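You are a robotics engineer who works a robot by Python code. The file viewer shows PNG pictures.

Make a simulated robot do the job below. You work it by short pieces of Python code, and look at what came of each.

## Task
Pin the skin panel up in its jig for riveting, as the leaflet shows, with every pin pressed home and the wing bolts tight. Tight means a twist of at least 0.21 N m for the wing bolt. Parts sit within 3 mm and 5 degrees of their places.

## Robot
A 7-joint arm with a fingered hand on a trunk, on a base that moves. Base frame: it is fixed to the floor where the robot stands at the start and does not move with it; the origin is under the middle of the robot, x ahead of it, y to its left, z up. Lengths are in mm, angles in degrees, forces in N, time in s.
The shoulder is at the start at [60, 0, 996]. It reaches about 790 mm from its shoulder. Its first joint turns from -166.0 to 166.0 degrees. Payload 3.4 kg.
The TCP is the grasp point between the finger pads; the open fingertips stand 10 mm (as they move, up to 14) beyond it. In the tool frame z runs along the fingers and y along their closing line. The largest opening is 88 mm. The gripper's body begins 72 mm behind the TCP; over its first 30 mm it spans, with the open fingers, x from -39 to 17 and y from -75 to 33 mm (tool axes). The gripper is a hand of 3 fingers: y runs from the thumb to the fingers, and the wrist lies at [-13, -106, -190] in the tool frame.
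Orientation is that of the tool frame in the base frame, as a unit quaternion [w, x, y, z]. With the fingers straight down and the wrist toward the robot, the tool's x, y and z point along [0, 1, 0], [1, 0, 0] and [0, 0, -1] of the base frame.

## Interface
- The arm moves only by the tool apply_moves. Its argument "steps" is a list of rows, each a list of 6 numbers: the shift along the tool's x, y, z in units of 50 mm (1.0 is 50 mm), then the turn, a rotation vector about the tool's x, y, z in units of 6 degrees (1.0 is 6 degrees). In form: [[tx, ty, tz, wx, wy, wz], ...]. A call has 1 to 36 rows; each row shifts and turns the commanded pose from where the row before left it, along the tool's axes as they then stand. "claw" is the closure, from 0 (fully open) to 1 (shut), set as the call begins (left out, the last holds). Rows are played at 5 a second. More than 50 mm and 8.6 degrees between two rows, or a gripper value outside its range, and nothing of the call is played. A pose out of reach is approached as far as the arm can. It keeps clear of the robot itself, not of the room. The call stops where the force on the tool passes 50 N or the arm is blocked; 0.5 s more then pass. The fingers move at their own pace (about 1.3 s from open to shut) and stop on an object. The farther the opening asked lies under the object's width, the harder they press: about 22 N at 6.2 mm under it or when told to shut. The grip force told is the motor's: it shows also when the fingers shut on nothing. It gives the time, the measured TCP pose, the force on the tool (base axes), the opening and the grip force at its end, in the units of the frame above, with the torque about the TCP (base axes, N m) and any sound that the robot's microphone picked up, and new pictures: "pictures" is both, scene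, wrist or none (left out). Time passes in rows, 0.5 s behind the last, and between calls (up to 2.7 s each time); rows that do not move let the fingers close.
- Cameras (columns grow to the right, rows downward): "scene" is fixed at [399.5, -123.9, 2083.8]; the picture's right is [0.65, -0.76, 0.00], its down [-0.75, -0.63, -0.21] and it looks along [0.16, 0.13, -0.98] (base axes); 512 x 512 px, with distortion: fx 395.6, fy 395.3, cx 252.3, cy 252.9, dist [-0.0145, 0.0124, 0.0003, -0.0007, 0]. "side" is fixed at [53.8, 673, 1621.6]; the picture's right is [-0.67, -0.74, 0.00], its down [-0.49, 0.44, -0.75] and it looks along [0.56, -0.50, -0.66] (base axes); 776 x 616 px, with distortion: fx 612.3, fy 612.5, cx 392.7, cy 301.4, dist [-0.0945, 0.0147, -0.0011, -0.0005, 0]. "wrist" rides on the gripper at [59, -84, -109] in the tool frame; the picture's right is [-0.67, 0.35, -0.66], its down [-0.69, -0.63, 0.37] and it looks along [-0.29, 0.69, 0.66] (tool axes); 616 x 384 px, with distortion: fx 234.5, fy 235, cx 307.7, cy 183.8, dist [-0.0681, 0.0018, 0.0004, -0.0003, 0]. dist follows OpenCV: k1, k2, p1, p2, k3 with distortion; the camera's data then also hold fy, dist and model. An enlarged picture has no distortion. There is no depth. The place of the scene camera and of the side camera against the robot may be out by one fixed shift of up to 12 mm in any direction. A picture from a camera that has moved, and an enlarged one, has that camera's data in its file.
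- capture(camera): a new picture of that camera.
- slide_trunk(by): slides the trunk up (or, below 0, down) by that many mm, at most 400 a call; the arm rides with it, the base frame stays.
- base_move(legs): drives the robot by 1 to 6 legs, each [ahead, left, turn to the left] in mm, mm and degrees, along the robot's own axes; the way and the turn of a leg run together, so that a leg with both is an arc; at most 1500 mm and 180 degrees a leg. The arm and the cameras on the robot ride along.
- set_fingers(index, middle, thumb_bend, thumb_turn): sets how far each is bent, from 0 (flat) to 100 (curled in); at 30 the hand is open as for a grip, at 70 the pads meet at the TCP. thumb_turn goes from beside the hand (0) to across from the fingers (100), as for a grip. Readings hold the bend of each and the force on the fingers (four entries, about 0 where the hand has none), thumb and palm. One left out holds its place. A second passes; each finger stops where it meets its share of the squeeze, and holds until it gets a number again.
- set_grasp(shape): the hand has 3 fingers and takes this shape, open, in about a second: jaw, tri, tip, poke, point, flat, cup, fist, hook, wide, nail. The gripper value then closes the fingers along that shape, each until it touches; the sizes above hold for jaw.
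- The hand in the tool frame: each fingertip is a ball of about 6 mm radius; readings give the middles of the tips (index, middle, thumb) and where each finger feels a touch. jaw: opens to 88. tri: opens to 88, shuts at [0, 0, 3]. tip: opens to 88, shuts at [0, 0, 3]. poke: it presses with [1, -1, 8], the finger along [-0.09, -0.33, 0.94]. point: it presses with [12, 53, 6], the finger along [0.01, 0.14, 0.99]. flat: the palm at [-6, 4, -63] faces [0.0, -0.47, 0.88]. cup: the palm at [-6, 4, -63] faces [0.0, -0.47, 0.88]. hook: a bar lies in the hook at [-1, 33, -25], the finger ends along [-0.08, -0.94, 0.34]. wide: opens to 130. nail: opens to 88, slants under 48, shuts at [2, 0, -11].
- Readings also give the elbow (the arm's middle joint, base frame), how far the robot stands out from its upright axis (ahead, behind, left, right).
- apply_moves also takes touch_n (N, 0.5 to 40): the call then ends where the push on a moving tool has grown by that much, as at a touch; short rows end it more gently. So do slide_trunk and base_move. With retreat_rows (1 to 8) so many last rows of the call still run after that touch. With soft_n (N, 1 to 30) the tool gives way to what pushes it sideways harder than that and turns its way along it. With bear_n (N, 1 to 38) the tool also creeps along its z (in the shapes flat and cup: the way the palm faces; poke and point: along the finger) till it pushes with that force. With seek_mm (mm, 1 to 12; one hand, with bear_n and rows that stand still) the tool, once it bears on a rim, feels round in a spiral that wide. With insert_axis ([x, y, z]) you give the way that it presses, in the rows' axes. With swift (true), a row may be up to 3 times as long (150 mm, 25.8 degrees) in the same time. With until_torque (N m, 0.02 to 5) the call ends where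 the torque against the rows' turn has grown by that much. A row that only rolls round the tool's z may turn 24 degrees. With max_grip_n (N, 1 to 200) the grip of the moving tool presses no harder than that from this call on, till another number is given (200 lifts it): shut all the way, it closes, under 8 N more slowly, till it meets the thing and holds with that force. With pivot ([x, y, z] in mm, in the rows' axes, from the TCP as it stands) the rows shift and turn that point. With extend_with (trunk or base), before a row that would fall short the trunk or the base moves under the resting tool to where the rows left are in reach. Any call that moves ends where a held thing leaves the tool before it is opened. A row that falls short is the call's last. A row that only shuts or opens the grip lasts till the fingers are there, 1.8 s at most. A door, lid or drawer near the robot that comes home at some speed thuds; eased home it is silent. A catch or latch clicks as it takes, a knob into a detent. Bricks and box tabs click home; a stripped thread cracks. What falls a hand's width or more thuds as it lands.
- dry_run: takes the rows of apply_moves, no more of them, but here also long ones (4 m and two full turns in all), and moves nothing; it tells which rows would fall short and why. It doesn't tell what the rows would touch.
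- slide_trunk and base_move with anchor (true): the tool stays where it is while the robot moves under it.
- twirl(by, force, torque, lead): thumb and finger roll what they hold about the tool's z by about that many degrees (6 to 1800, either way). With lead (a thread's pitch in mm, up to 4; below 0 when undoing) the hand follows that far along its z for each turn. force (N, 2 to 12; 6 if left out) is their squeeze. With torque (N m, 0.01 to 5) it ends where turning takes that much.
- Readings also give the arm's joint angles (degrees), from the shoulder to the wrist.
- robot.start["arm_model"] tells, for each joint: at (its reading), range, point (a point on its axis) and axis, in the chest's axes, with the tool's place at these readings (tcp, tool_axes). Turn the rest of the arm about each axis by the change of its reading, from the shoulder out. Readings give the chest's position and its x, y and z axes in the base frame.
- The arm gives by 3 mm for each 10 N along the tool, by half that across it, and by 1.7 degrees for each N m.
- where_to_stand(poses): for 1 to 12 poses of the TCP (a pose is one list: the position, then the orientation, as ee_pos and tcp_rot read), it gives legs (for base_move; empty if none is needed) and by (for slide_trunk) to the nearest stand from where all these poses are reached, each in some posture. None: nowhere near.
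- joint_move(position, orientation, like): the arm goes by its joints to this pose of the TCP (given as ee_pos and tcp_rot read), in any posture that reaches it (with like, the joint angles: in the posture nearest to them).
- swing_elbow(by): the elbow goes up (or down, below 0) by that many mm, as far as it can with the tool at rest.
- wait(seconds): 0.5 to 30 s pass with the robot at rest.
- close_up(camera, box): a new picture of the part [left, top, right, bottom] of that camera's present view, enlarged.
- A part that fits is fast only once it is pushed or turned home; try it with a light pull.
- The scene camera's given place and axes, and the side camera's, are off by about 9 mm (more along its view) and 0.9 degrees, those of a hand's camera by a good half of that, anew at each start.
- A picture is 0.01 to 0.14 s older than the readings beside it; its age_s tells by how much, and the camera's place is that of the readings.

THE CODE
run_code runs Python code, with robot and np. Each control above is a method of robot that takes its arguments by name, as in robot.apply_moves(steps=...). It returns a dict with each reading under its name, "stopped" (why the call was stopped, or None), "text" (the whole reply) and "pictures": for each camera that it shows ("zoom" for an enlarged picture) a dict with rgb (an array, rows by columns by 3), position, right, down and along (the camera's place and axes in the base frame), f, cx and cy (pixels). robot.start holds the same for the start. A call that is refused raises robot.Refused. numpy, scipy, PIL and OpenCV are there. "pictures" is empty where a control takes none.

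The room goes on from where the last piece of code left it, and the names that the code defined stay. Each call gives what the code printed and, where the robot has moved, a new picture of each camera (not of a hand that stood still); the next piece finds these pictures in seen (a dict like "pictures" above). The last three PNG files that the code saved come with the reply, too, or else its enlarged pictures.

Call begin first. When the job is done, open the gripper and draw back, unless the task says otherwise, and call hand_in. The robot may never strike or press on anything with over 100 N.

Request:
begin()

```text
The code runs in /workdir/runs/start0.
clock: 0.0
ee_pos: [356.5, -185.8, 1145.1]
tcp_rot: [0.0, 0.707, 0.707, 0.0]
ft_force: [-0.9, 0.7, -0.7]
moment: [0.01, 0.04, 0.01]
grip_width: 87.8
grasp_force: 0.0
shape: jaw
bend: [30.0, 30.0, 30.0, 97.0]
finger forces: [0.1, 0.0, 0.1, 0.0, 0.0, 0.0]
fingertips: [[5.0, 49.1, 2.3], [-9.2, 49.6, 2.9], [0.3, -50.2, 0.9]]
joint angles: [41.3, -13.8, -3.7, 95.6, 25.7, 72.0, -47.4]
elbow: [36.1, 17.3, 1255.6]
trunk travel left (down, up): [-469.0, 121.0]
robot x, y, heading: [-0.8, 2.0, 0.1]
stands out: [420.0, 245.0, 237.0, 246.0]
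chest position: [-1.3, 0.6, 994.5]
chest axes: [[1.0, 0.0, 0.0007], [0.0, 1.0, -0.0003], [-0.0007, 0.0003, 1.0]]
at 0 s; pictures: scene, wrist, side
```

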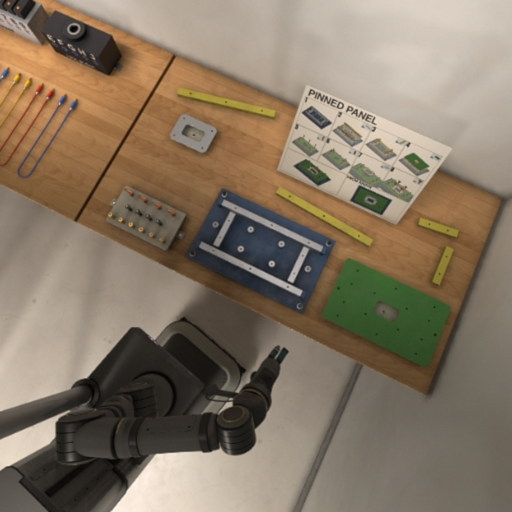

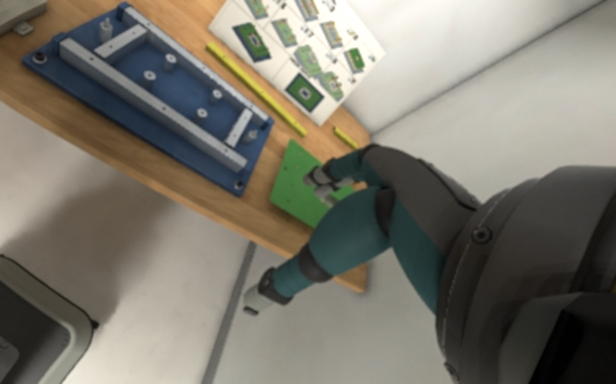

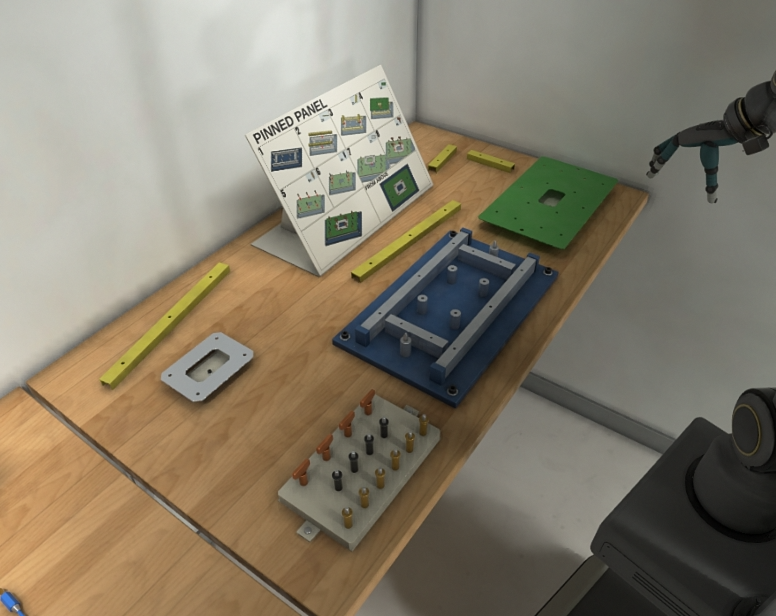

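```python
import numpy as np, cv2, json
from PIL import Image
print(robot.start.keys())
print(robot.start['arm_model'])
for k,v in robot.start['pictures'].items():
    print(k,{a:b for a,b in v.items() if a!='rgb'})
r=robot.close_up(camera='scene',box=[270,75,460,235])
print(r['text'])
z=r['pictures']['zoom']
print({a:b for a,b in z.items() if a!='rgb'}, z['rgb'].shape)
Image.fromarray(z['rgb']).save('a.png')
r=robot.close_up(camera='side',box=[240,60,440,280])
Image.fromarray(r['pictures']['zoom']['rgb']).save('b.png')
```

```text
dict_keys(['stopped', 'text', 'clock', 'ee_pos', 'tcp_rot', 'ft_force', 'moment', 'grip_width', 'grasp_force', 'shape', 'bend', 'finger forces', 'fingertips', 'joint angles', 'elbow', 'trunk travel left (down, up)', 'robot x, y, heading', 'stands out', 'chest position', 'chest axes', 'pictures', 'arm_model'])
{'at': [41.28, -13.76, -3.71, 95.63, 25.69, 72.01, -47.41], 'range': [[-164.0, 164.0], [-84.0, 118.0], [-147.0, 147.0], [2.0, 147.0], [-164.0, 164.0], [-115.0, 115.0], [-172.0, 172.0]], 'point': [[60.6, -0.3, -153.2], [60.7, -0.3, 0.3], [46.8, 11.9, 76.2], [37.8, 16.9, 261.4], [103.6, -49.7, 309.2], [251.5, -197.6, 338.8], [293.6, -197.6, 282.9]], 'axis': [[-0.0007, 0.0003, -1.0], [0.6597, 0.7515, -0.0002], [-0.1781, 0.1566, 0.9715], [0.7056, 0.7085, 0.0152], [0.7001, -0.7002, 0.1401], [0.5882, 0.6767, 0.4429], [0.6013, 0.0002, -0.799]], 'slides': [False, False, False, False, False, False, False], 'tcp': [357.3, -184.9, 148.9], 'tool_axes': [[0.0, 1.0, 0.0002], [1.0, 0.0, -0.0006], [-0.0006, 0.0002, -1.0]]}
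scene {'position': array([ 399.5, -123.9, 2083.8]), 'right': array([ 0.6464, -0.763 ,  0.    ]), 'down': array([-0.7462, -0.6322, -0.2083]), 'along': array([ 0.159 ,  0.1347, -0.9781]), 'f': 395.6, 'cx': 252.3, 'cy': 252.9, 'fy': 395.3, 'dist': array([-0.0145,  0.0124,  0.0003, -0.0007,  0.    ]), 'model': 'radial', 'age_s': 0.063}
wrist {'position': array([ 272.2, -124.5, 1253.7]), 'right': array([ 0.3479, -0.6693,  0.6565]), 'down': array([-0.6282, -0.6862, -0.3667]), 'along': array([ 0.696 , -0.2849, -0.6592]), 'f': 234.5, 'cx': 307.7, 'cy': 183.8, 'fy': 235.0, 'dist': array([-0.0681,  0.0018,  0.0004, -0.0003,  0.    ]), 'model': 'radial', 'age_s': 0.071}
side {'position': array([  53.8,  673. , 1621.6]), 'right': array([-0.6673, -0.7448,  0.    ]), 'down': array([-0.4938,  0.4424, -0.7487]), 'along': array([ 0.5576, -0.4996, -0.663 ]), 'f': 612.3, 'cx': 392.7, 'cy': 301.4, 'fy': 612.5, 'dist': array([-0.0945,  0.0147, -0.0011, -0.0005,  0.    ]), 'model': 'radial', 'age_s': 0.089}
2.68 times; it has an f, cx and cy of its own
{'position': array([ 399.5, -123.9, 2083.8]), 'right': array([ 0.6464, -0.763 ,  0.    ]), 'down': array([-0.7462, -0.6322, -0.2083]), 'along': array([ 0.159 ,  0.1347, -0.9781]), 'f': 1059.0, 'cx': -47.4, 'cy': 519.4, 'age_s': 0.063} (512, 512, 3)
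at 0 s; pictures: a.png, b.png
```

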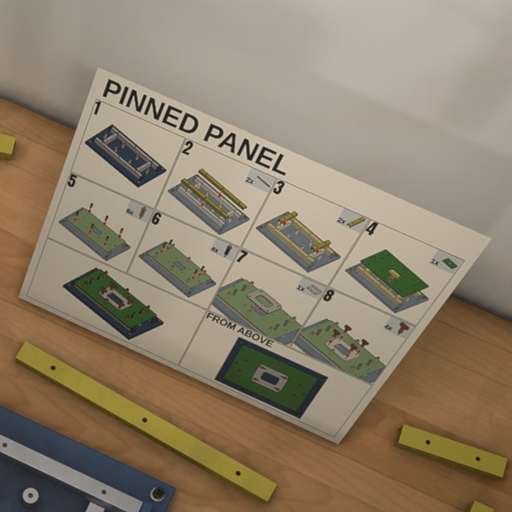

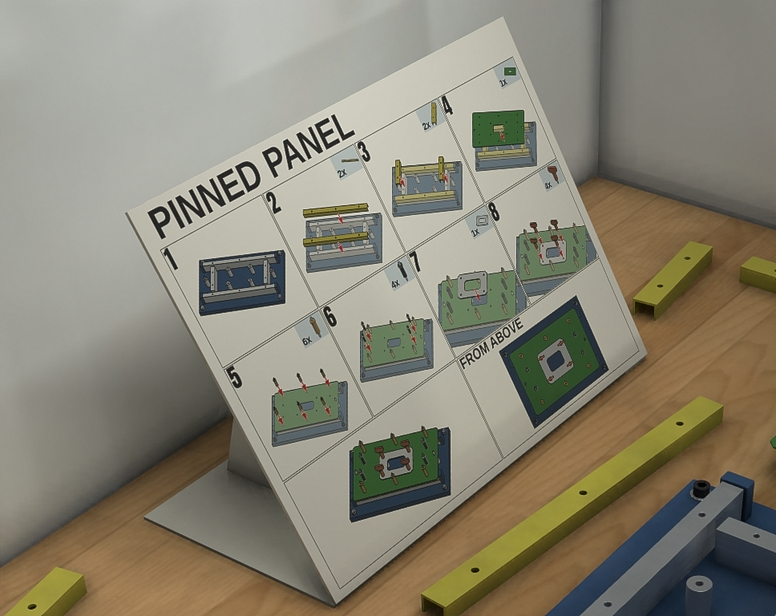

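```python
def zoom(cam,box,name=None):
    r=robot.close_up(camera=cam,box=[float(b) for b in box])
    z=r['pictures']['zoom']
    if name: Image.fromarray(z['rgb']).save(name)
    return z
zoom('side',[255,105,355,185],'a.png')
zoom('side',[330,70,430,150],'b.png')
zoom('side',[275,150,375,230],'c.png')
```

```text
at 0 s; pictures: a.png, b.png, c.png
```

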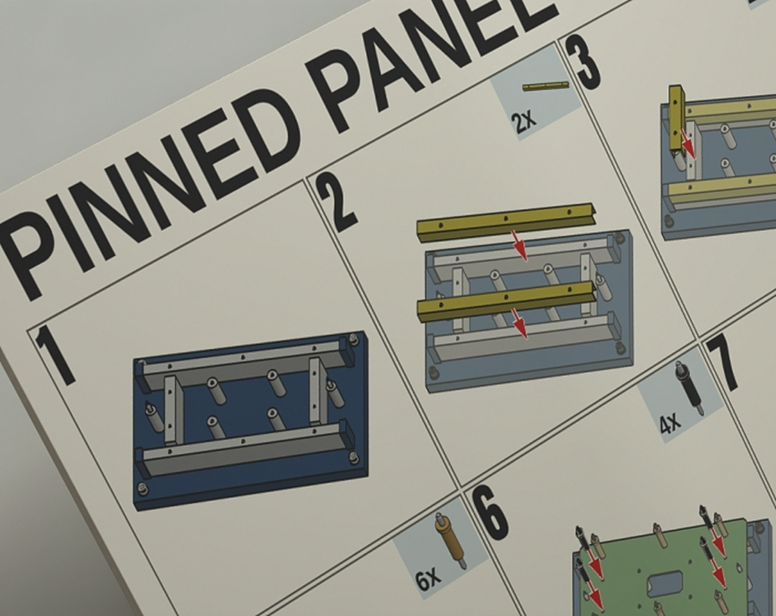

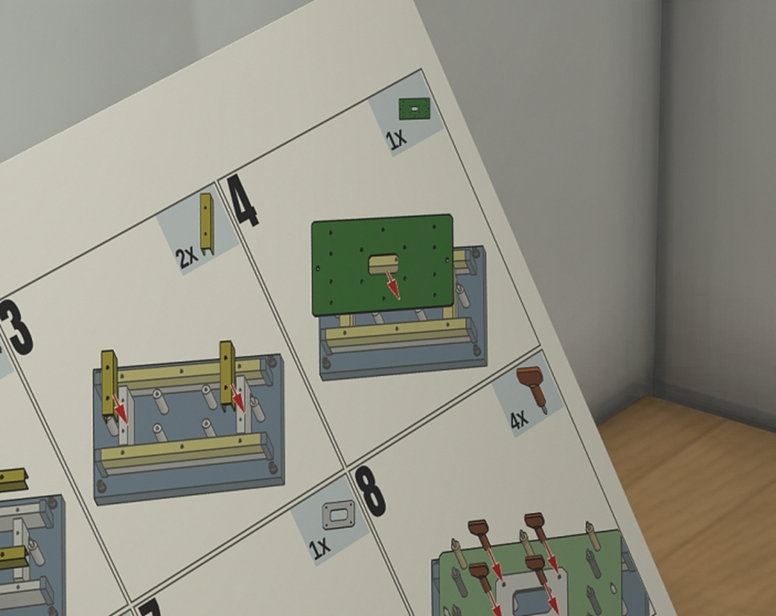

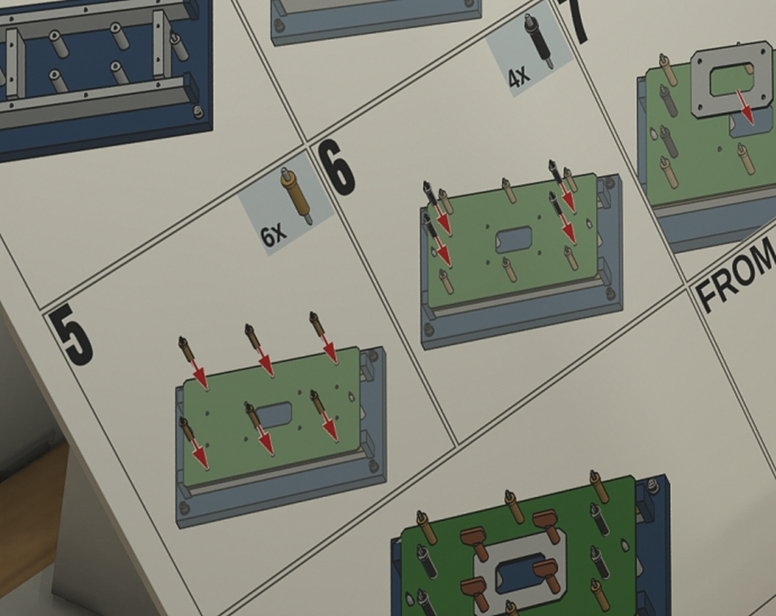

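```python
zoom('side',[340,120,440,200],'a.png')
zoom('side',[300,185,400,265],'b.png')
zoom('scene',[335,150,420,235],'c.png')
```

```text
at 0 s; pictures: a.png, b.png, c.png
```

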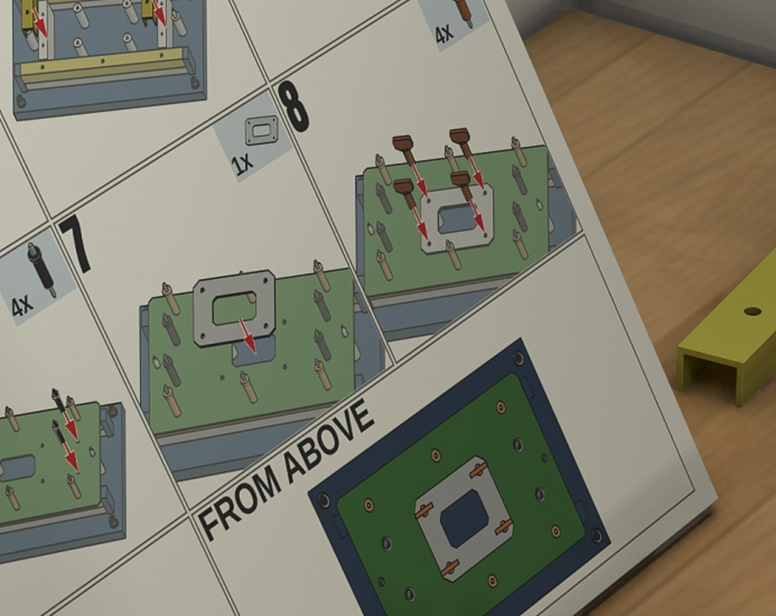

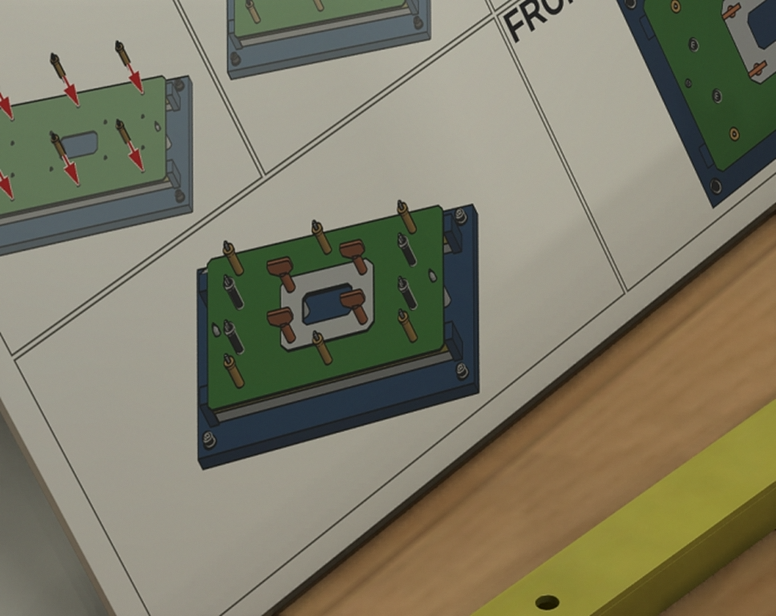

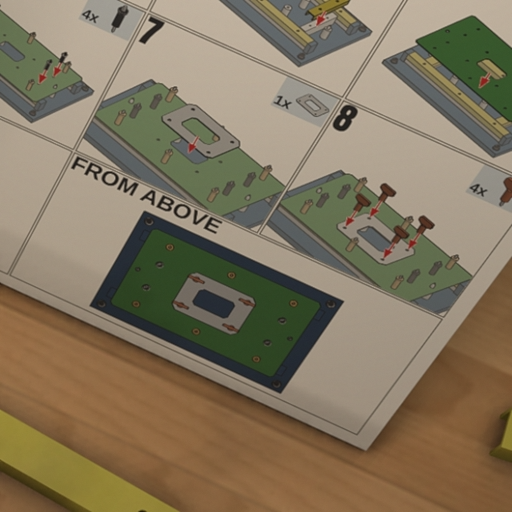

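```python
zoom('side',[320,215,570,415],'a.png')
zoom('side',[260,380,470,560],'b.png')
zoom('side',[420,120,630,280],'c.png')
```

```text
at 0 s; pictures: a.png, b.png, c.png
```

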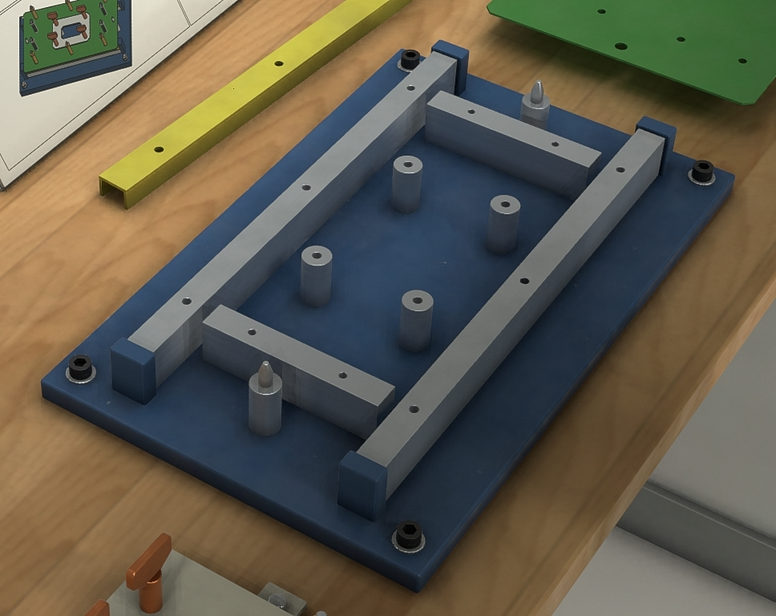

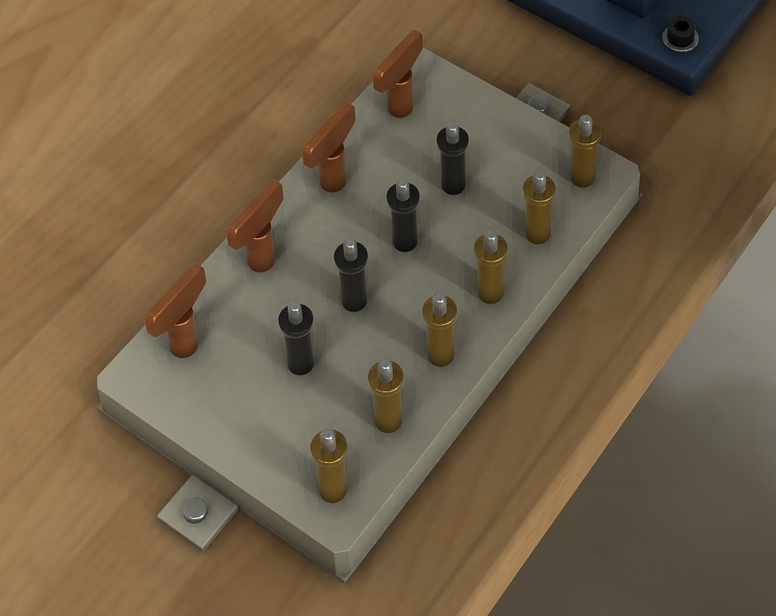

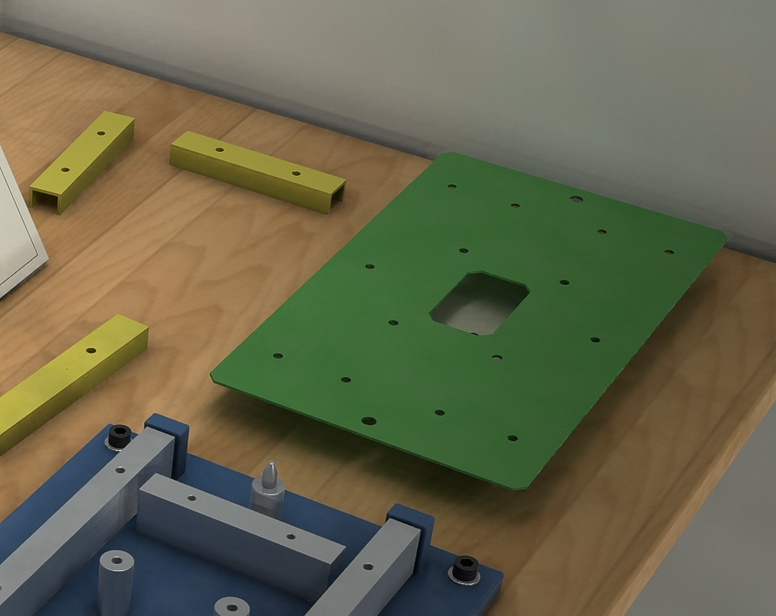

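```python
zJ=zoom('scene',[180,170,345,335],'a.png')
zS=zoom('scene',[310,205,480,375],'b.png')
zR=zoom('scene',[95,75,285,265],'c.png')
```

```text
at 0 s; pictures: a.png, b.png, c.png
```

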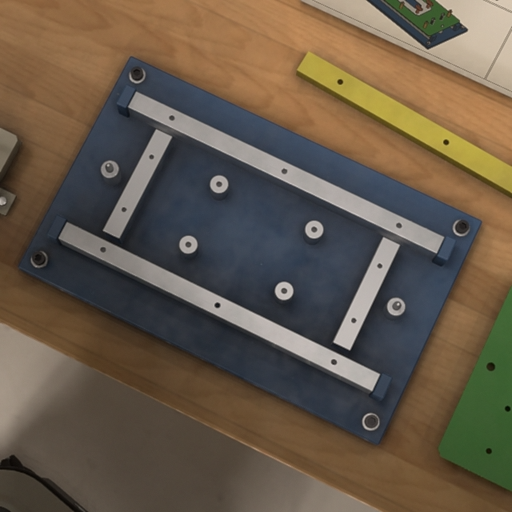

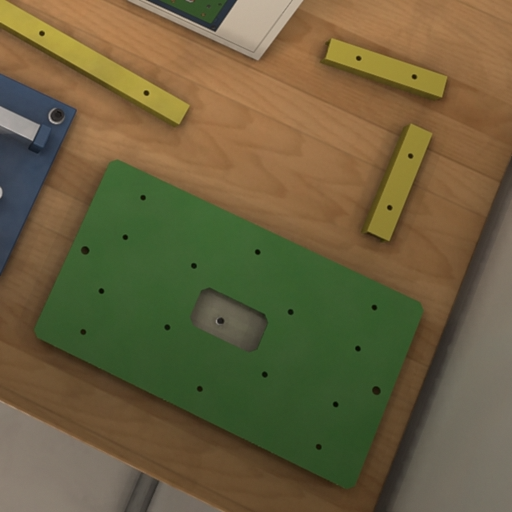

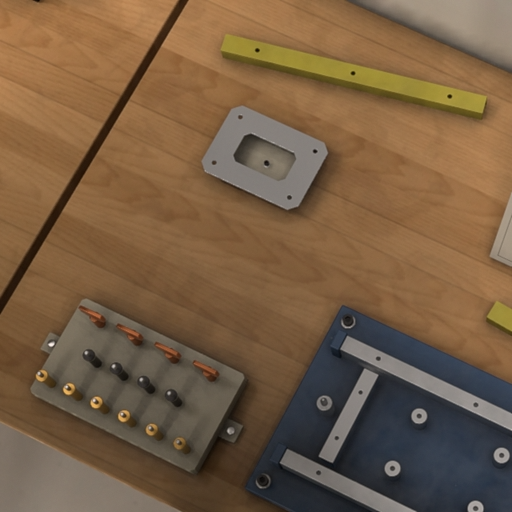

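```python
zoom('side',[150,320,270,415],'a.png')
zoom('side',[85,250,265,400],'b.png')
zoom('scene',[345,270,430,355],'c.png')
```

```text
at 0 s; pictures: a.png, b.png, c.png
```

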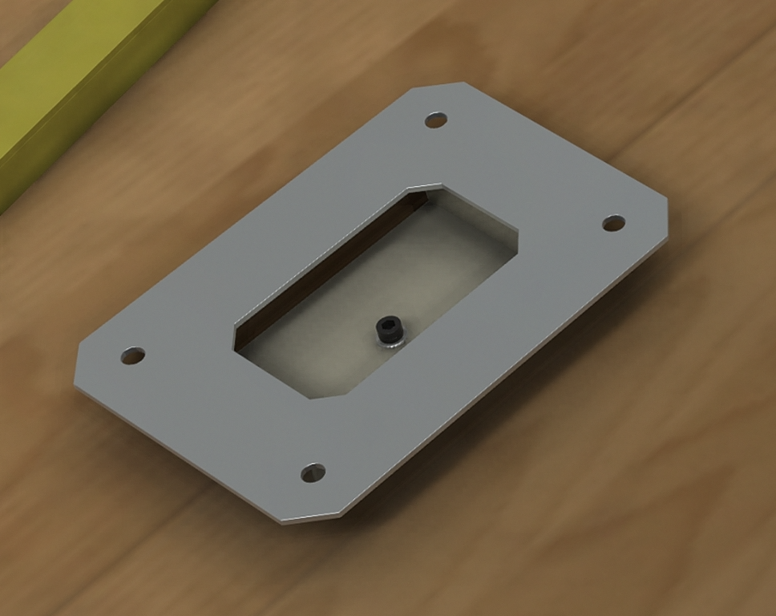

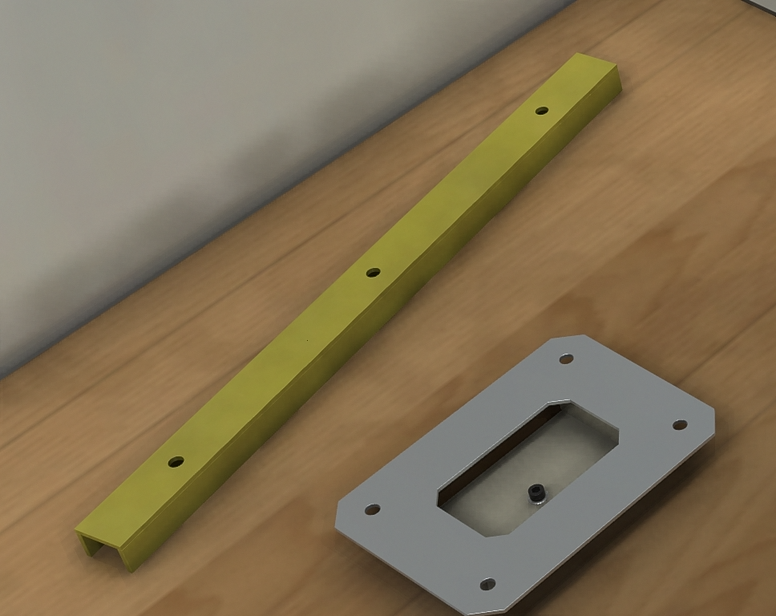

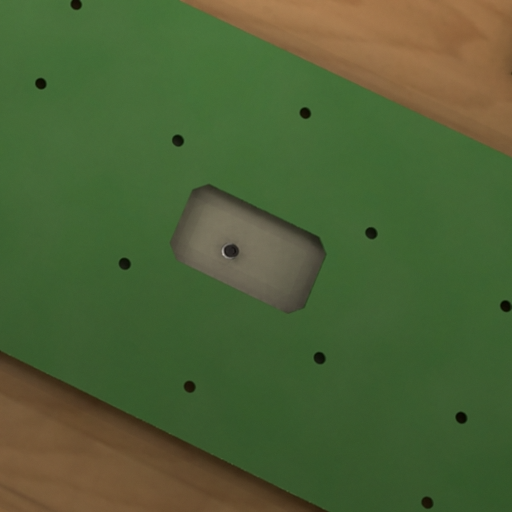

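```python
from scipy.spatial.transform import Rotation as Rot
from scipy.optimize import least_squares
np.set_printoptions(precision=2,suppress=True,linewidth=160)
def camR(c): return np.array([c['right'],c['down'],c['along']]).T
def ray(c,uv):
    uv=np.array(uv,float)
    fy=c.get('fy',c['f'])
    if 'dist' in c and c['dist'] is not None:
        K=np.array([[c['f'],0,c['cx']],[0,fy,c['cy']],[0,0,1]])
        p=cv2.undistortPoints(uv.reshape(1,1,2),K,np.array(c['dist'],float)).ravel()
    else:
        p=np.array([(uv[0]-c['cx'])/c['f'],(uv[1]-c['cy'])/fy])
    d=camR(c)@np.array([p[0],p[1],1.0])
    return np.array(c['position'],float),d/np.linalg.norm(d)
def proj(c,P):
    P=np.atleast_2d(np.array(P,float))
    q=(P-c['position'])@camR(c)
    x=q[:,0]/q[:,2];y=q[:,1]/q[:,2]
    if 'dist' in c and c['dist'] is not None:
        k1,k2,p1,p2,k3=c['dist']; r2=x*x+y*y
        f=1+k1*r2+k2*r2**2+k3*r2**3
        x,y=x*f+2*p1*x*y+p2*(r2+2*x*x), y*f+p1*(r2+2*y*y)+2*p2*x*y
    return np.stack([c['f']*x+c['cx'],c.get('fy',c['f'])*y+c['cy']],1)
def tri(obs):
    A=np.zeros((3,3));b=np.zeros(3);rs=[]
    for c,uv in obs:
        o,d=ray(c,uv);M=np.eye(3)-np.outer(d,d);A+=M;b+=M@o;rs.append((o,M))
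    P=np.linalg.solve(A,b)
    return P,[round(float(np.linalg.norm(M@(P-o))),2) for o,M in rs]
def onz(c,uv,z):
    o,d=ray(c,uv);return o+d*(z-o[2])/d[2]
sJ=zoom('side',[320,215,570,415]); sS=zoom('side',[420,120,630,280]); sR=zoom('side',[260,380,470,560]); sD=zoom('side',[85,250,265,400])
pairs={
'farL':((zJ,(171.5,118)),(sJ,(186.5,301))),
'farM':((zJ,(284,171.5)),(sJ,(306,187.5))),
'farR':((zJ,(399,225.5)),(sJ,(410.5,88))),
'nearL':((zJ,(103,249.5)),(sJ,(414.5,409))),
'nearM':((zJ,(217.5,305.5)),(sJ,(524.5,281))),
'nearR':((zJ,(333.5,362)),(sJ,(620.5,170))),
'ribLf':((zJ,(151,157)),(sJ,(252,332))),
'ribLn':((zJ,(124,209.5)),(sJ,(343,375.5))),
'ribRf':((zJ,(380,266)),(sJ,(471.5,112))),
'ribRn':((zJ,(353.5,320.5)),(sJ,(555,144))),
'postLf':((zJ,(219,184.5)),(sJ,(316.5,256))),
'postLn':((zJ,(188.5,244.5)),(sJ,(417.5,300.5))),
'postRf':((zJ,(314,229.5)),(sJ,(408,164.5))),
'postRn':((zJ,(284,291)),(sJ,(505,204.5))),
'skinLoc L':((zS,(85,250.5)),(sS,(369,421))),
'skinLoc R':((zS,(376,390.5)),(sS,(576,199))),
'skin farL':((zS,(143,197.5)),(sS,(278,356))),
'skin farR':((zS,(374,307.5)),(sS,(452,186))),
'skin nearL':((zS,(83,331.5)),(sS,(513,438))),
'skin nearR':((zS,(318.5,446.5)),(sS,(669,252))),
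'rib1a':((zS,(358.5,58)),(sS,(65,170))),
'rib1b':((zS,(414.5,76.5)),(sS,(101,133))),
'rib2a':((zS,(410,156)),(sS,(220,149.5))),
'rib2b':((zS,(389.5,207.5)),(sS,(296,173.5))),
'str1L':((zJ,(340,82)),(sJ,(158.5,149.5))),
'str1M':((zJ,(446,142)),(sJ,(278.5,63.5))),
'str1R':((zS,(146,93)),(sS,(91,350.5))),
'str2L':((zR,(257.5,50)),(sD,(176,461.5))),
'str2M':((zR,(353,73)),(sD,(373,272))),
'str2R':((zR,(450,96.5)),(sD,(542,110.5))),
'dbLf':((zR,(240.5,117)),(sD,(372.5,510))),
'dbLn':((zR,(214,162.5)),(sD,(488,584))),
'dbRf':((zR,(315,151.5)),(sD,(566,358.5))),
'dbRn':((zR,(289.5,197)),(sD,(680,425))),
'brass0':((zR,(42,375)),(sR,(328,434))),
'brass5':((zR,(179,443)),(sR,(586,119))),
}
P0={}
for k,v in pairs.items():
    P,e=tri(v);P0[k]=P;print(k,P,e)
```

```text
farL [660.95 168.61 899.8 ] [7.55, 7.55]
farM [690.94  45.9  899.  ] [8.07, 8.07]
farR [721.29 -77.06 898.43] [8.88, 8.88]
nearL [514.38 132.44 898.25] [7.01, 7.01]
nearM [544.46   9.53 897.26] [7.49, 7.49]
nearR [ 574.07 -112.86  897.23] [8.37, 8.37]
ribLf [616.76 157.87 899.53] [7.29, 7.29]
ribLn [558.48 143.25 898.35] [7.16, 7.16]
ribRf [677.25 -88.2  897.59] [8.81, 8.81]
ribRn [ 618.26 -102.16  897.88] [8.4, 8.4]
postLf [638.56  86.89 900.8 ] [7.57, 7.57]
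postLn [572.25  70.48 900.38] [7.49, 7.49]
postRf [663.43 -15.14 900.96] [8.34, 8.34]
postRn [597.   -31.52 900.12] [7.86, 7.86]
skinLoc L [ 671.06 -233.99  884.43] [9.5, 9.5]
skinLoc R [ 745.43 -539.77  884.43] [11.32, 11.32]
skin farL [ 752.   -246.35  884.95] [10.11, 10.11]
skin farR [ 811.22 -491.23  885.39] [11.34, 11.34]
skin nearL [ 605.   -282.21  884.19] [9.78, 9.78]
skin nearR [ 664.8  -527.64  883.73] [11.16, 11.16]
rib1a [1021.92 -332.84  871.18] [12.22, 12.22]
rib1b [1042.86 -389.73  871.61] [12.59, 12.59]
rib2a [ 969.12 -434.7   871.29] [12.28, 12.28]
rib2b [ 911.22 -449.52  870.12] [11.95, 11.95]
str1L [809.39  66.41 871.29] [9.1, 9.1]
str1M [828.76 -58.35 870.96] [9.85, 9.85]
str1R [ 847.4  -183.06  870.74] [10.42, 10.42]
str2L [878.05 556.82 875.61] [9.14, 9.14]
str2M [931.45 442.99 875.33] [9.61, 9.61]
str2R [985.37 328.67 874.25] [10.12, 10.12]
dbLf [793.93 509.04 879.68] [8.25, 8.25]
dbLn [727.25 492.88 879.84] [7.67, 7.67]
dbRf [818.63 407.26 879.59] [8.22, 8.22]
dbRn [752.84 391.29 878.61] [8.22, 8.22]
brass0 [396.21 449.75 912.44] [3.98, 3.98]
brass5 [438.27 273.66 913.53] [4.84, 4.84]
at 0 s; pictures: 020_zoom.png, 021_zoom.png, 022_zoom.png
```

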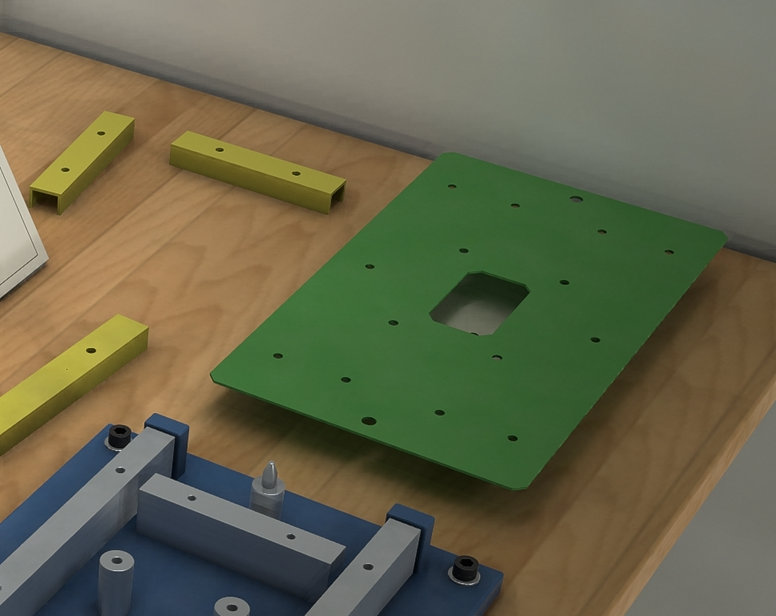

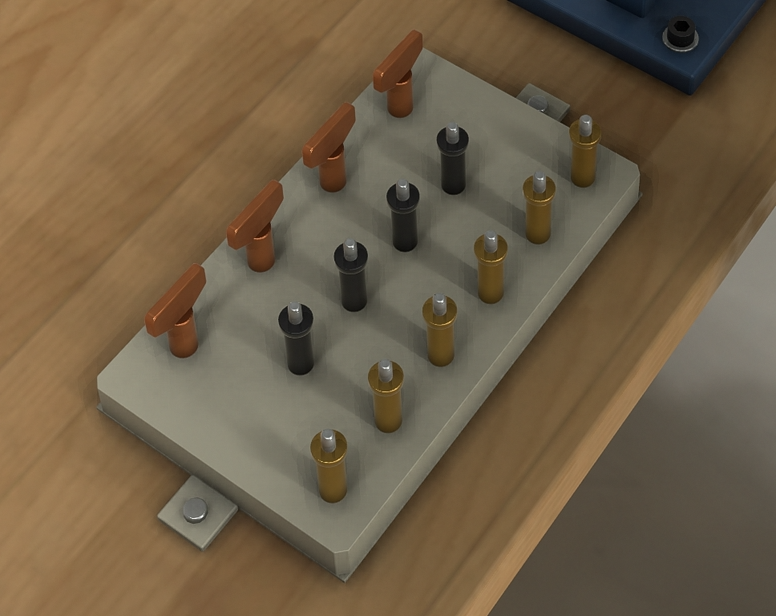

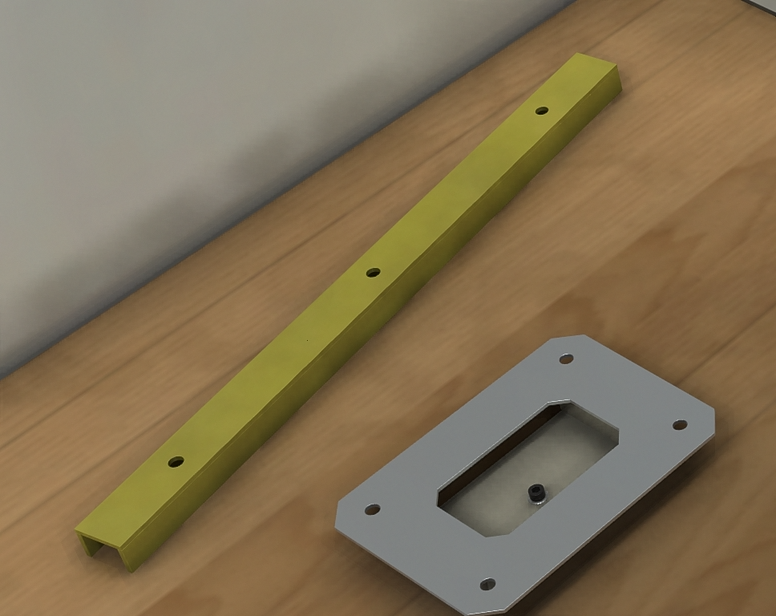

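```python
sc=robot.start['pictures']['scene']; sd=robot.start['pictures']['side']
zt=858
for n,uv in dict(edgeL=(77,220),edgeR=(428,393),backR=(502,198),backL=(174,56),leafBL=(277,170),leafBR=(396,224)).items():
    print(n,onz(sc,uv,zt))
print('leaf TL',tri([(sc,(306,85)),(sd,(245,135))]),'TR',tri([(sc,(452,148)),(sd,(382,66))]))
for uv in [(183,320),(243,372),(135,328),(205,390)]:
    print(uv,[onz(sc,uv,z) for z in (200,300,500,600)])
def Rtool(yaw=0):
    # fingers down, tool y at heading yaw
    a=np.radians(yaw);y=np.array([np.cos(a),np.sin(a),0]);z=np.array([0,0,-1.]);x=np.cross(y,z)
    return np.array([x,y,z]).T
def R2q(R):
    q=Rot.from_matrix(R).as_quat();return [float(q[3]),float(q[0]),float(q[1]),float(q[2])]
def q2R(q): return Rot.from_quat([q[1],q[2],q[3],q[0]]).as_matrix()
def pose(p,R): return [float(x) for x in p]+R2q(R)
for n,ps in dict(jig=[pose((721,-77,920),Rtool(14)),pose((514,132,920),Rtool(14)),pose((396,450,905),Rtool(14))],
   s1=[pose((829,-58,865),Rtool(9))],s2=[pose((931,443,865),Rtool(25))],r1=[pose((1032,-361,865),Rtool(20))],r2=[pose((940,-442,865),Rtool(-76))]).items():
    print(n,robot.where_to_stand(poses=ps)['text'])
zoom('scene',[0,280,330,512],'a.png');zoom('side',[500,330,776,616],'b.png');zoom('side',[630,70,776,220],'c.png')
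```

```text
edgeL [315.78 547.34 858.  ]
edgeR [ 611.45 -625.44  858.  ]
backR [1269.36 -461.26  858.  ]
backL [965.72 720.43 858.  ]
leafBL [866.6  164.32 858.  ]
leafBR [ 971.29 -247.17  858.  ]
leaf TL (array([1001.84,  193.85, 1122.75]), [8.55, 8.55]) TR (array([1101.26, -217.85, 1121.24]), [13.17, 13.17])
(183, 320) [array([248.99, 175.43, 200.  ]), array([256.98, 159.54, 300.  ]), array([272.96, 127.76, 500.  ]), array([280.95, 111.87, 600.  ])]
(243, 372) [array([ 252.55, -192.75,  200.  ]), array([ 260.35, -189.1 ,  300.  ]), array([ 275.95, -181.79,  500.  ]), array([ 283.75, -178.13,  600.  ])]
(135, 328) [array([ 76.11, 322.02, 200.  ]), array([ 93.28, 298.35, 300.  ]), array([127.61, 251.  , 500.  ]), array([144.78, 227.33, 600.  ])]
(205, 390) [array([  81.26, -112.34,  200.  ]), array([  98.16, -112.96,  300.  ]), array([ 131.94, -114.18,  500.  ]), array([ 148.84, -114.8 ,  600.  ])]
jig legs: [[150.0, 0.0, 0.0]]
by: 0.0
s1 legs: [[225.0, -150.0, 0.0]]
by: 0.0
s2 legs: [[375.0, 225.0, 0.0], [0.0, 0.0, 15.0]]
by: -100.0
r1 legs: [[450.0, -300.0, 0.0]]
by: -100.0
r2 legs: [[450.0, -225.0, 0.0]]
by: -100.0
at 0 s; pictures: scene, wrist, side, a.png, b.png, c.png
```

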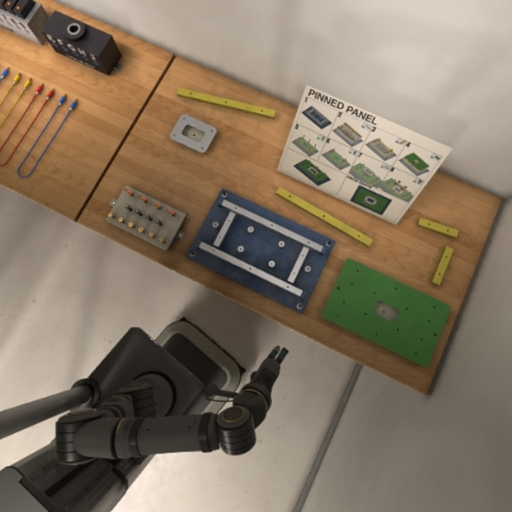

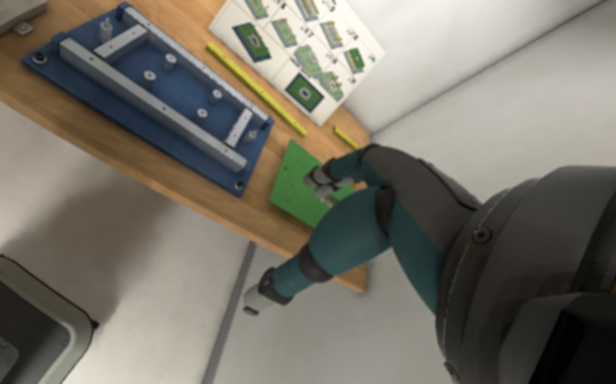

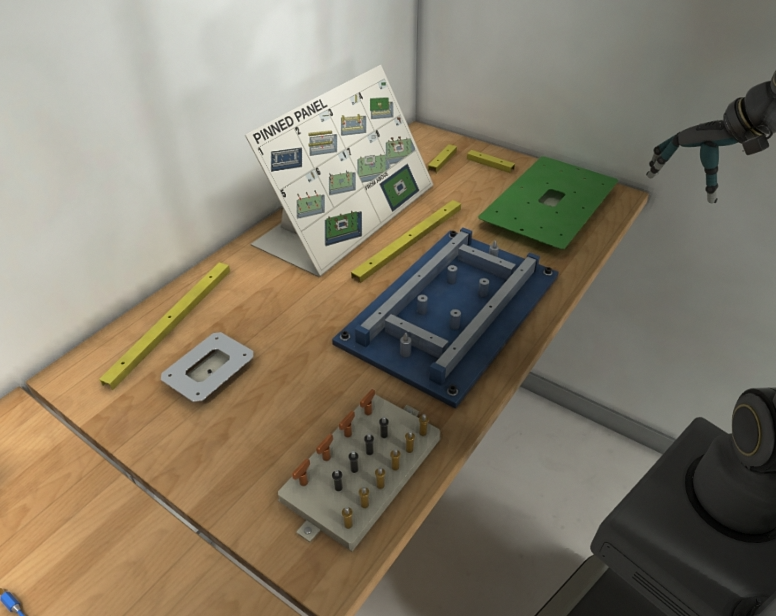

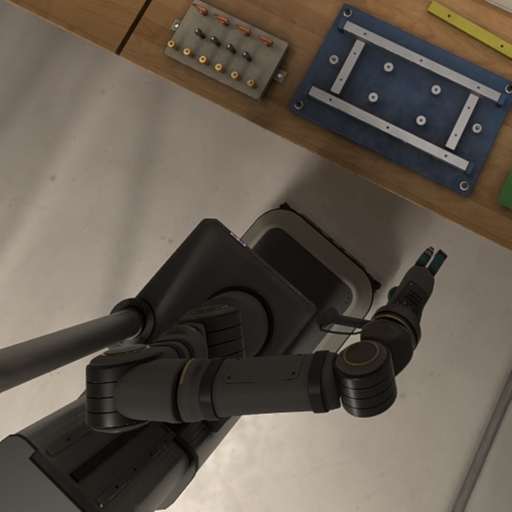

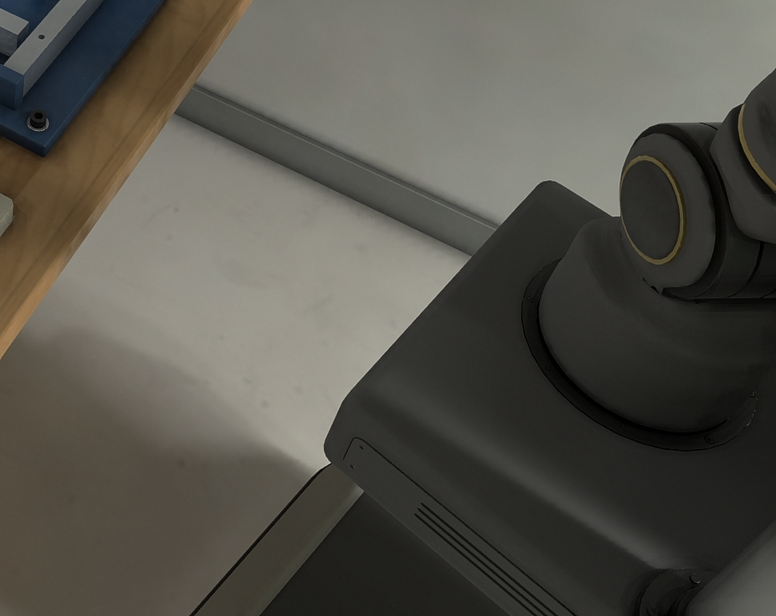

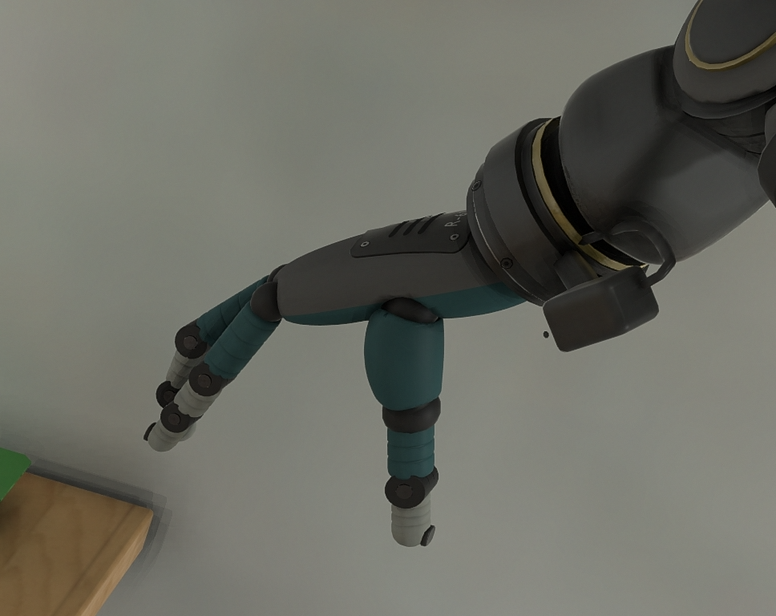

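```python
za=zoom('scene',[110,300,260,450],'a.png');zb=zoom('side',[560,400,776,616],'b.png')
za0=zoom('scene',[0,280,330,512]);zb0=zoom('side',[500,330,776,616])
print(tri([(za0,(207,220)),(zb0,(328,440))]), tri([(za0,(318,322)),(zb0,(545,182))]), tri([(za0,(222,221)),(zb0,(345,400))]))
print(tri([(za0,(283,205)),(zb0,(325,468))]))
TH=np.radians(13.8)
U=np.array([np.cos(TH),np.sin(TH),0]);V=np.array([-np.sin(TH),np.cos(TH),0]);Z=np.array([0,0,1.])
def uvz(P): return np.array([P@U,P@V,P[2]])
def W(u,v,z): return u*U+v*V+z*Z
for k,p in P0.items(): print(k,uvz(p))
Image.fromarray(za['rgb']).save('a.png')
```

```text
(array([170.98, 184.86, 790.29]), [2.87, 2.87]) (array([ 174.45, -124.47,  808.64]), [1.19, 1.19]) (array([184.79, 156.41, 796.27]), [8.98, 8.98])
(array([232.9 , 104.67, 591.51]), [51.9, 51.9])
farL [682.09   6.08 899.8 ]
farM [ 681.95 -120.24  899.  ]
farR [ 682.09 -246.89  898.43]
nearL [531.13   5.92 898.25]
nearM [ 531.02 -120.62  897.26]
nearR [ 530.58 -246.53  897.23]
ribLf [636.61   6.19 899.53]
ribLn [576.53   5.9  898.35]
ribRf [ 636.66 -247.2   897.59]
ribRn [ 576.04 -246.68  897.88]
postLf [640.85 -67.93 900.8 ]
postLn [572.54 -68.05 900.38]
postRf [ 640.67 -172.95  900.96]
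postRn [ 572.25 -173.02  900.12]
skinLoc L [ 595.88 -387.31  884.43]
skinLoc R [ 595.16 -702.    884.43]
skin farL [ 671.53 -418.62  884.95]
skin farR [ 670.63 -670.55  885.39]
skin nearL [ 520.22 -418.38  884.19]
skin nearR [ 519.75 -670.99  883.73]
rib1a [ 913.03 -567.    871.18]
rib1b [ 919.79 -627.23  871.61]
rib2a [ 837.46 -653.32  871.29]
rib2b [ 777.7  -653.9   870.12]
str1L [ 801.87 -128.57  871.29]
str1M [ 790.92 -254.36  870.96]
str1R [ 779.27 -379.91  870.74]
str2L [985.53 331.3  875.61]
str2M [1010.23  208.02  875.33]
str2R [1035.32   84.13  874.25]
dbLf [892.44 304.97 879.68]
dbLn [823.83 305.18 879.84]
dbRf [892.14 200.23 879.59]
dbRn [824.45 200.42 878.61]
brass0 [492.06 342.25 912.44]
brass5 [490.9  161.22 913.53]
at 0 s; pictures: b.png, a.png
```

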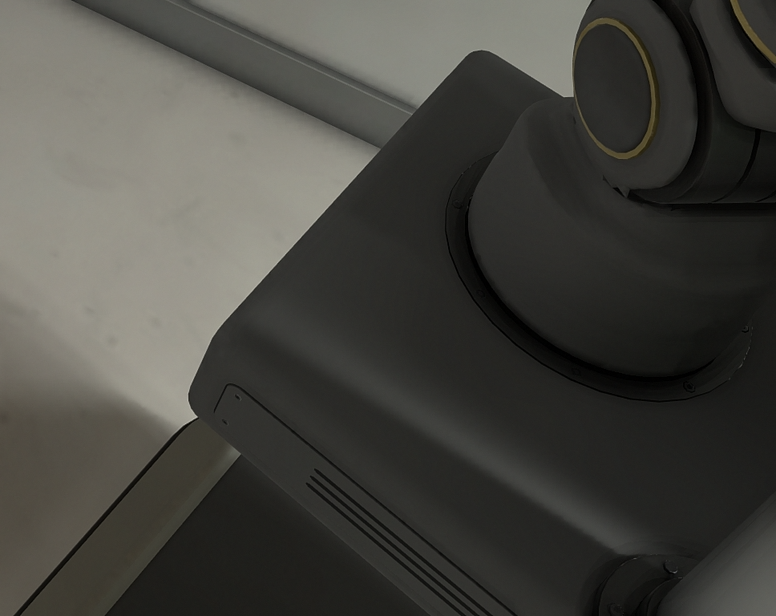

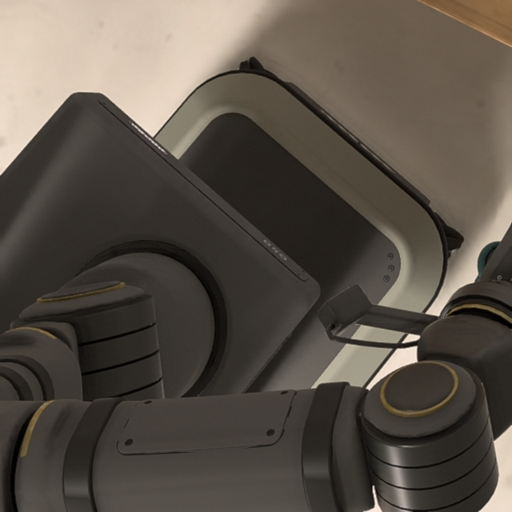

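```python
LOG=[]
last=robot.start
def upd(r):
    global last
    last=r; return r
def curp(): return np.array(last['ee_pos'],float)
def curR(): return q2R(last['tcp_rot'])
def brief(r=None):
    r=r or last
    R=q2R(r['tcp_rot'])
    print('t',r['clock'],'uvz',uvz(np.array(r['ee_pos'])),'F',uvz(np.array(r['ft_force'])),'M',uvz(np.array(r['moment'])),'w',r['grip_width'],'g',r['grasp_force'],'stop',r['stopped'],'J',np.array(r['joint angles']))
def mkrows(p0,R0,p1,R1,step=40,ang=7,n=None):
    dv=Rot.from_matrix(R0.T@R1).as_rotvec()
    if n is None:
        n=int(max(1,np.ceil(np.linalg.norm(p1-p0)/step-1e-6),np.ceil(np.degrees(np.linalg.norm(dv))/ang-1e-6)))
    rows=[];R=R0.copy()
    for i in range(n):
        t=R.T@((p1-p0)/n)
        rows.append([float(x) for x in list(t/50)+list(np.degrees(dv)/n/6)])
        R=R@Rot.from_rotvec(dv/n).as_matrix()
    return rows
r=upd(robot.base_move(legs=[[0,0,13.8],[140,0,0]]))
print(r['text'])
print({k:v for k,v in r.items() if k not in('pictures','text')})
c=robot.capture(camera='wrist');print(c['text'],c.keys());w=c['pictures']['wrist'];print({a:b for a,b in w.items() if a!='rgb'})
print(curR().T@(w['position']-curp()), curR().T@camR(w))
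```

```text
clock: 2.3
ee_pos: [524.3, -61.5, 1144.3]
tcp_rot: [0.001, 0.617, 0.787, 0.0]
ft_force: [-0.1, 0.3, -0.5]
moment: [0.02, -0.01, 0.02]
grip_width: 87.8
grasp_force: 0.1
shape: jaw
bend: [30.0, 30.0, 30.0, 97.0]
finger forces: [0.0, 0.0, 0.0, 0.0, 0.0, 0.0]
fingertips: [[5.0, 49.1, 2.3], [-9.2, 49.6, 2.9], [0.3, -50.2, 0.9]]
joint angles: [41.3, -13.8, -3.8, 95.6, 25.7, 72.0, -47.5]
elbow: [169.3, 59.0, 1258.3]
trunk travel left (down, up): [-469.0, 121.0]
robot x, y, heading: [137.6, 34.3, 13.7]
stands out: [419.0, 265.0, 279.0, 277.0]
chest position: [135.5, 33.2, 995.8]
chest axes: [[0.9713, 0.238, 0.0014], [-0.238, 0.9713, -0.0003], [-0.0014, 0.0, 1.0]]
{'stopped': None, 'clock': 2.3, 'ee_pos': [524.3, -61.5, 1144.3], 'tcp_rot': [0.001, 0.617, 0.787, 0.0], 'ft_force': [-0.1, 0.3, -0.5], 'moment': [0.02, -0.01, 0.02], 'grip_width': 87.8, 'grasp_force': 0.1, 'shape': 'jaw', 'bend': [30.0, 30.0, 30.0, 97.0], 'finger forces': [0.0, 0.0, 0.0, 0.0, 0.0, 0.0], 'fingertips': [[5.0, 49.1, 2.3], [-9.2, 49.6, 2.9], [0.3, -50.2, 0.9]], 'joint angles': [41.3, -13.8, -3.8, 95.6, 25.7, 72.0, -47.5], 'elbow': [169.3, 59.0, 1258.3], 'trunk travel left (down, up)': [-469.0, 121.0], 'robot x, y, heading': [137.6, 34.3, 13.7], 'stands out': [419.0, 265.0, 279.0, 277.0], 'chest position': [135.5, 33.2, 995.8], 'chest axes': [[0.9713, 0.238, 0.0014], [-0.238, 0.9713, -0.0003], [-0.0014, 0.0, 1.0]]}
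taken dict_keys(['stopped', 'text', 'taken', 'pictures'])
{'position': array([ 430. ,  -23.5, 1252.7]), 'right': array([ 0.5 , -0.57,  0.66]), 'down': array([-0.45, -0.82, -0.37]), 'along': array([ 0.74, -0.11, -0.66]), 'f': 234.5, 'cx': 307.7, 'cy': 183.8, 'fy': 235.0, 'dist': array([-0.07,  0.  ,  0.  , -0.  ,  0.  ]), 'model': 'radial', 'age_s': 0.077}
[  59.24  -82.37 -108.6 ] [[-0.67 -0.68 -0.28]
 [ 0.35 -0.63  0.7 ]
 [-0.66  0.37  0.66]]
at 2 s; pictures: scene, wrist, side
```

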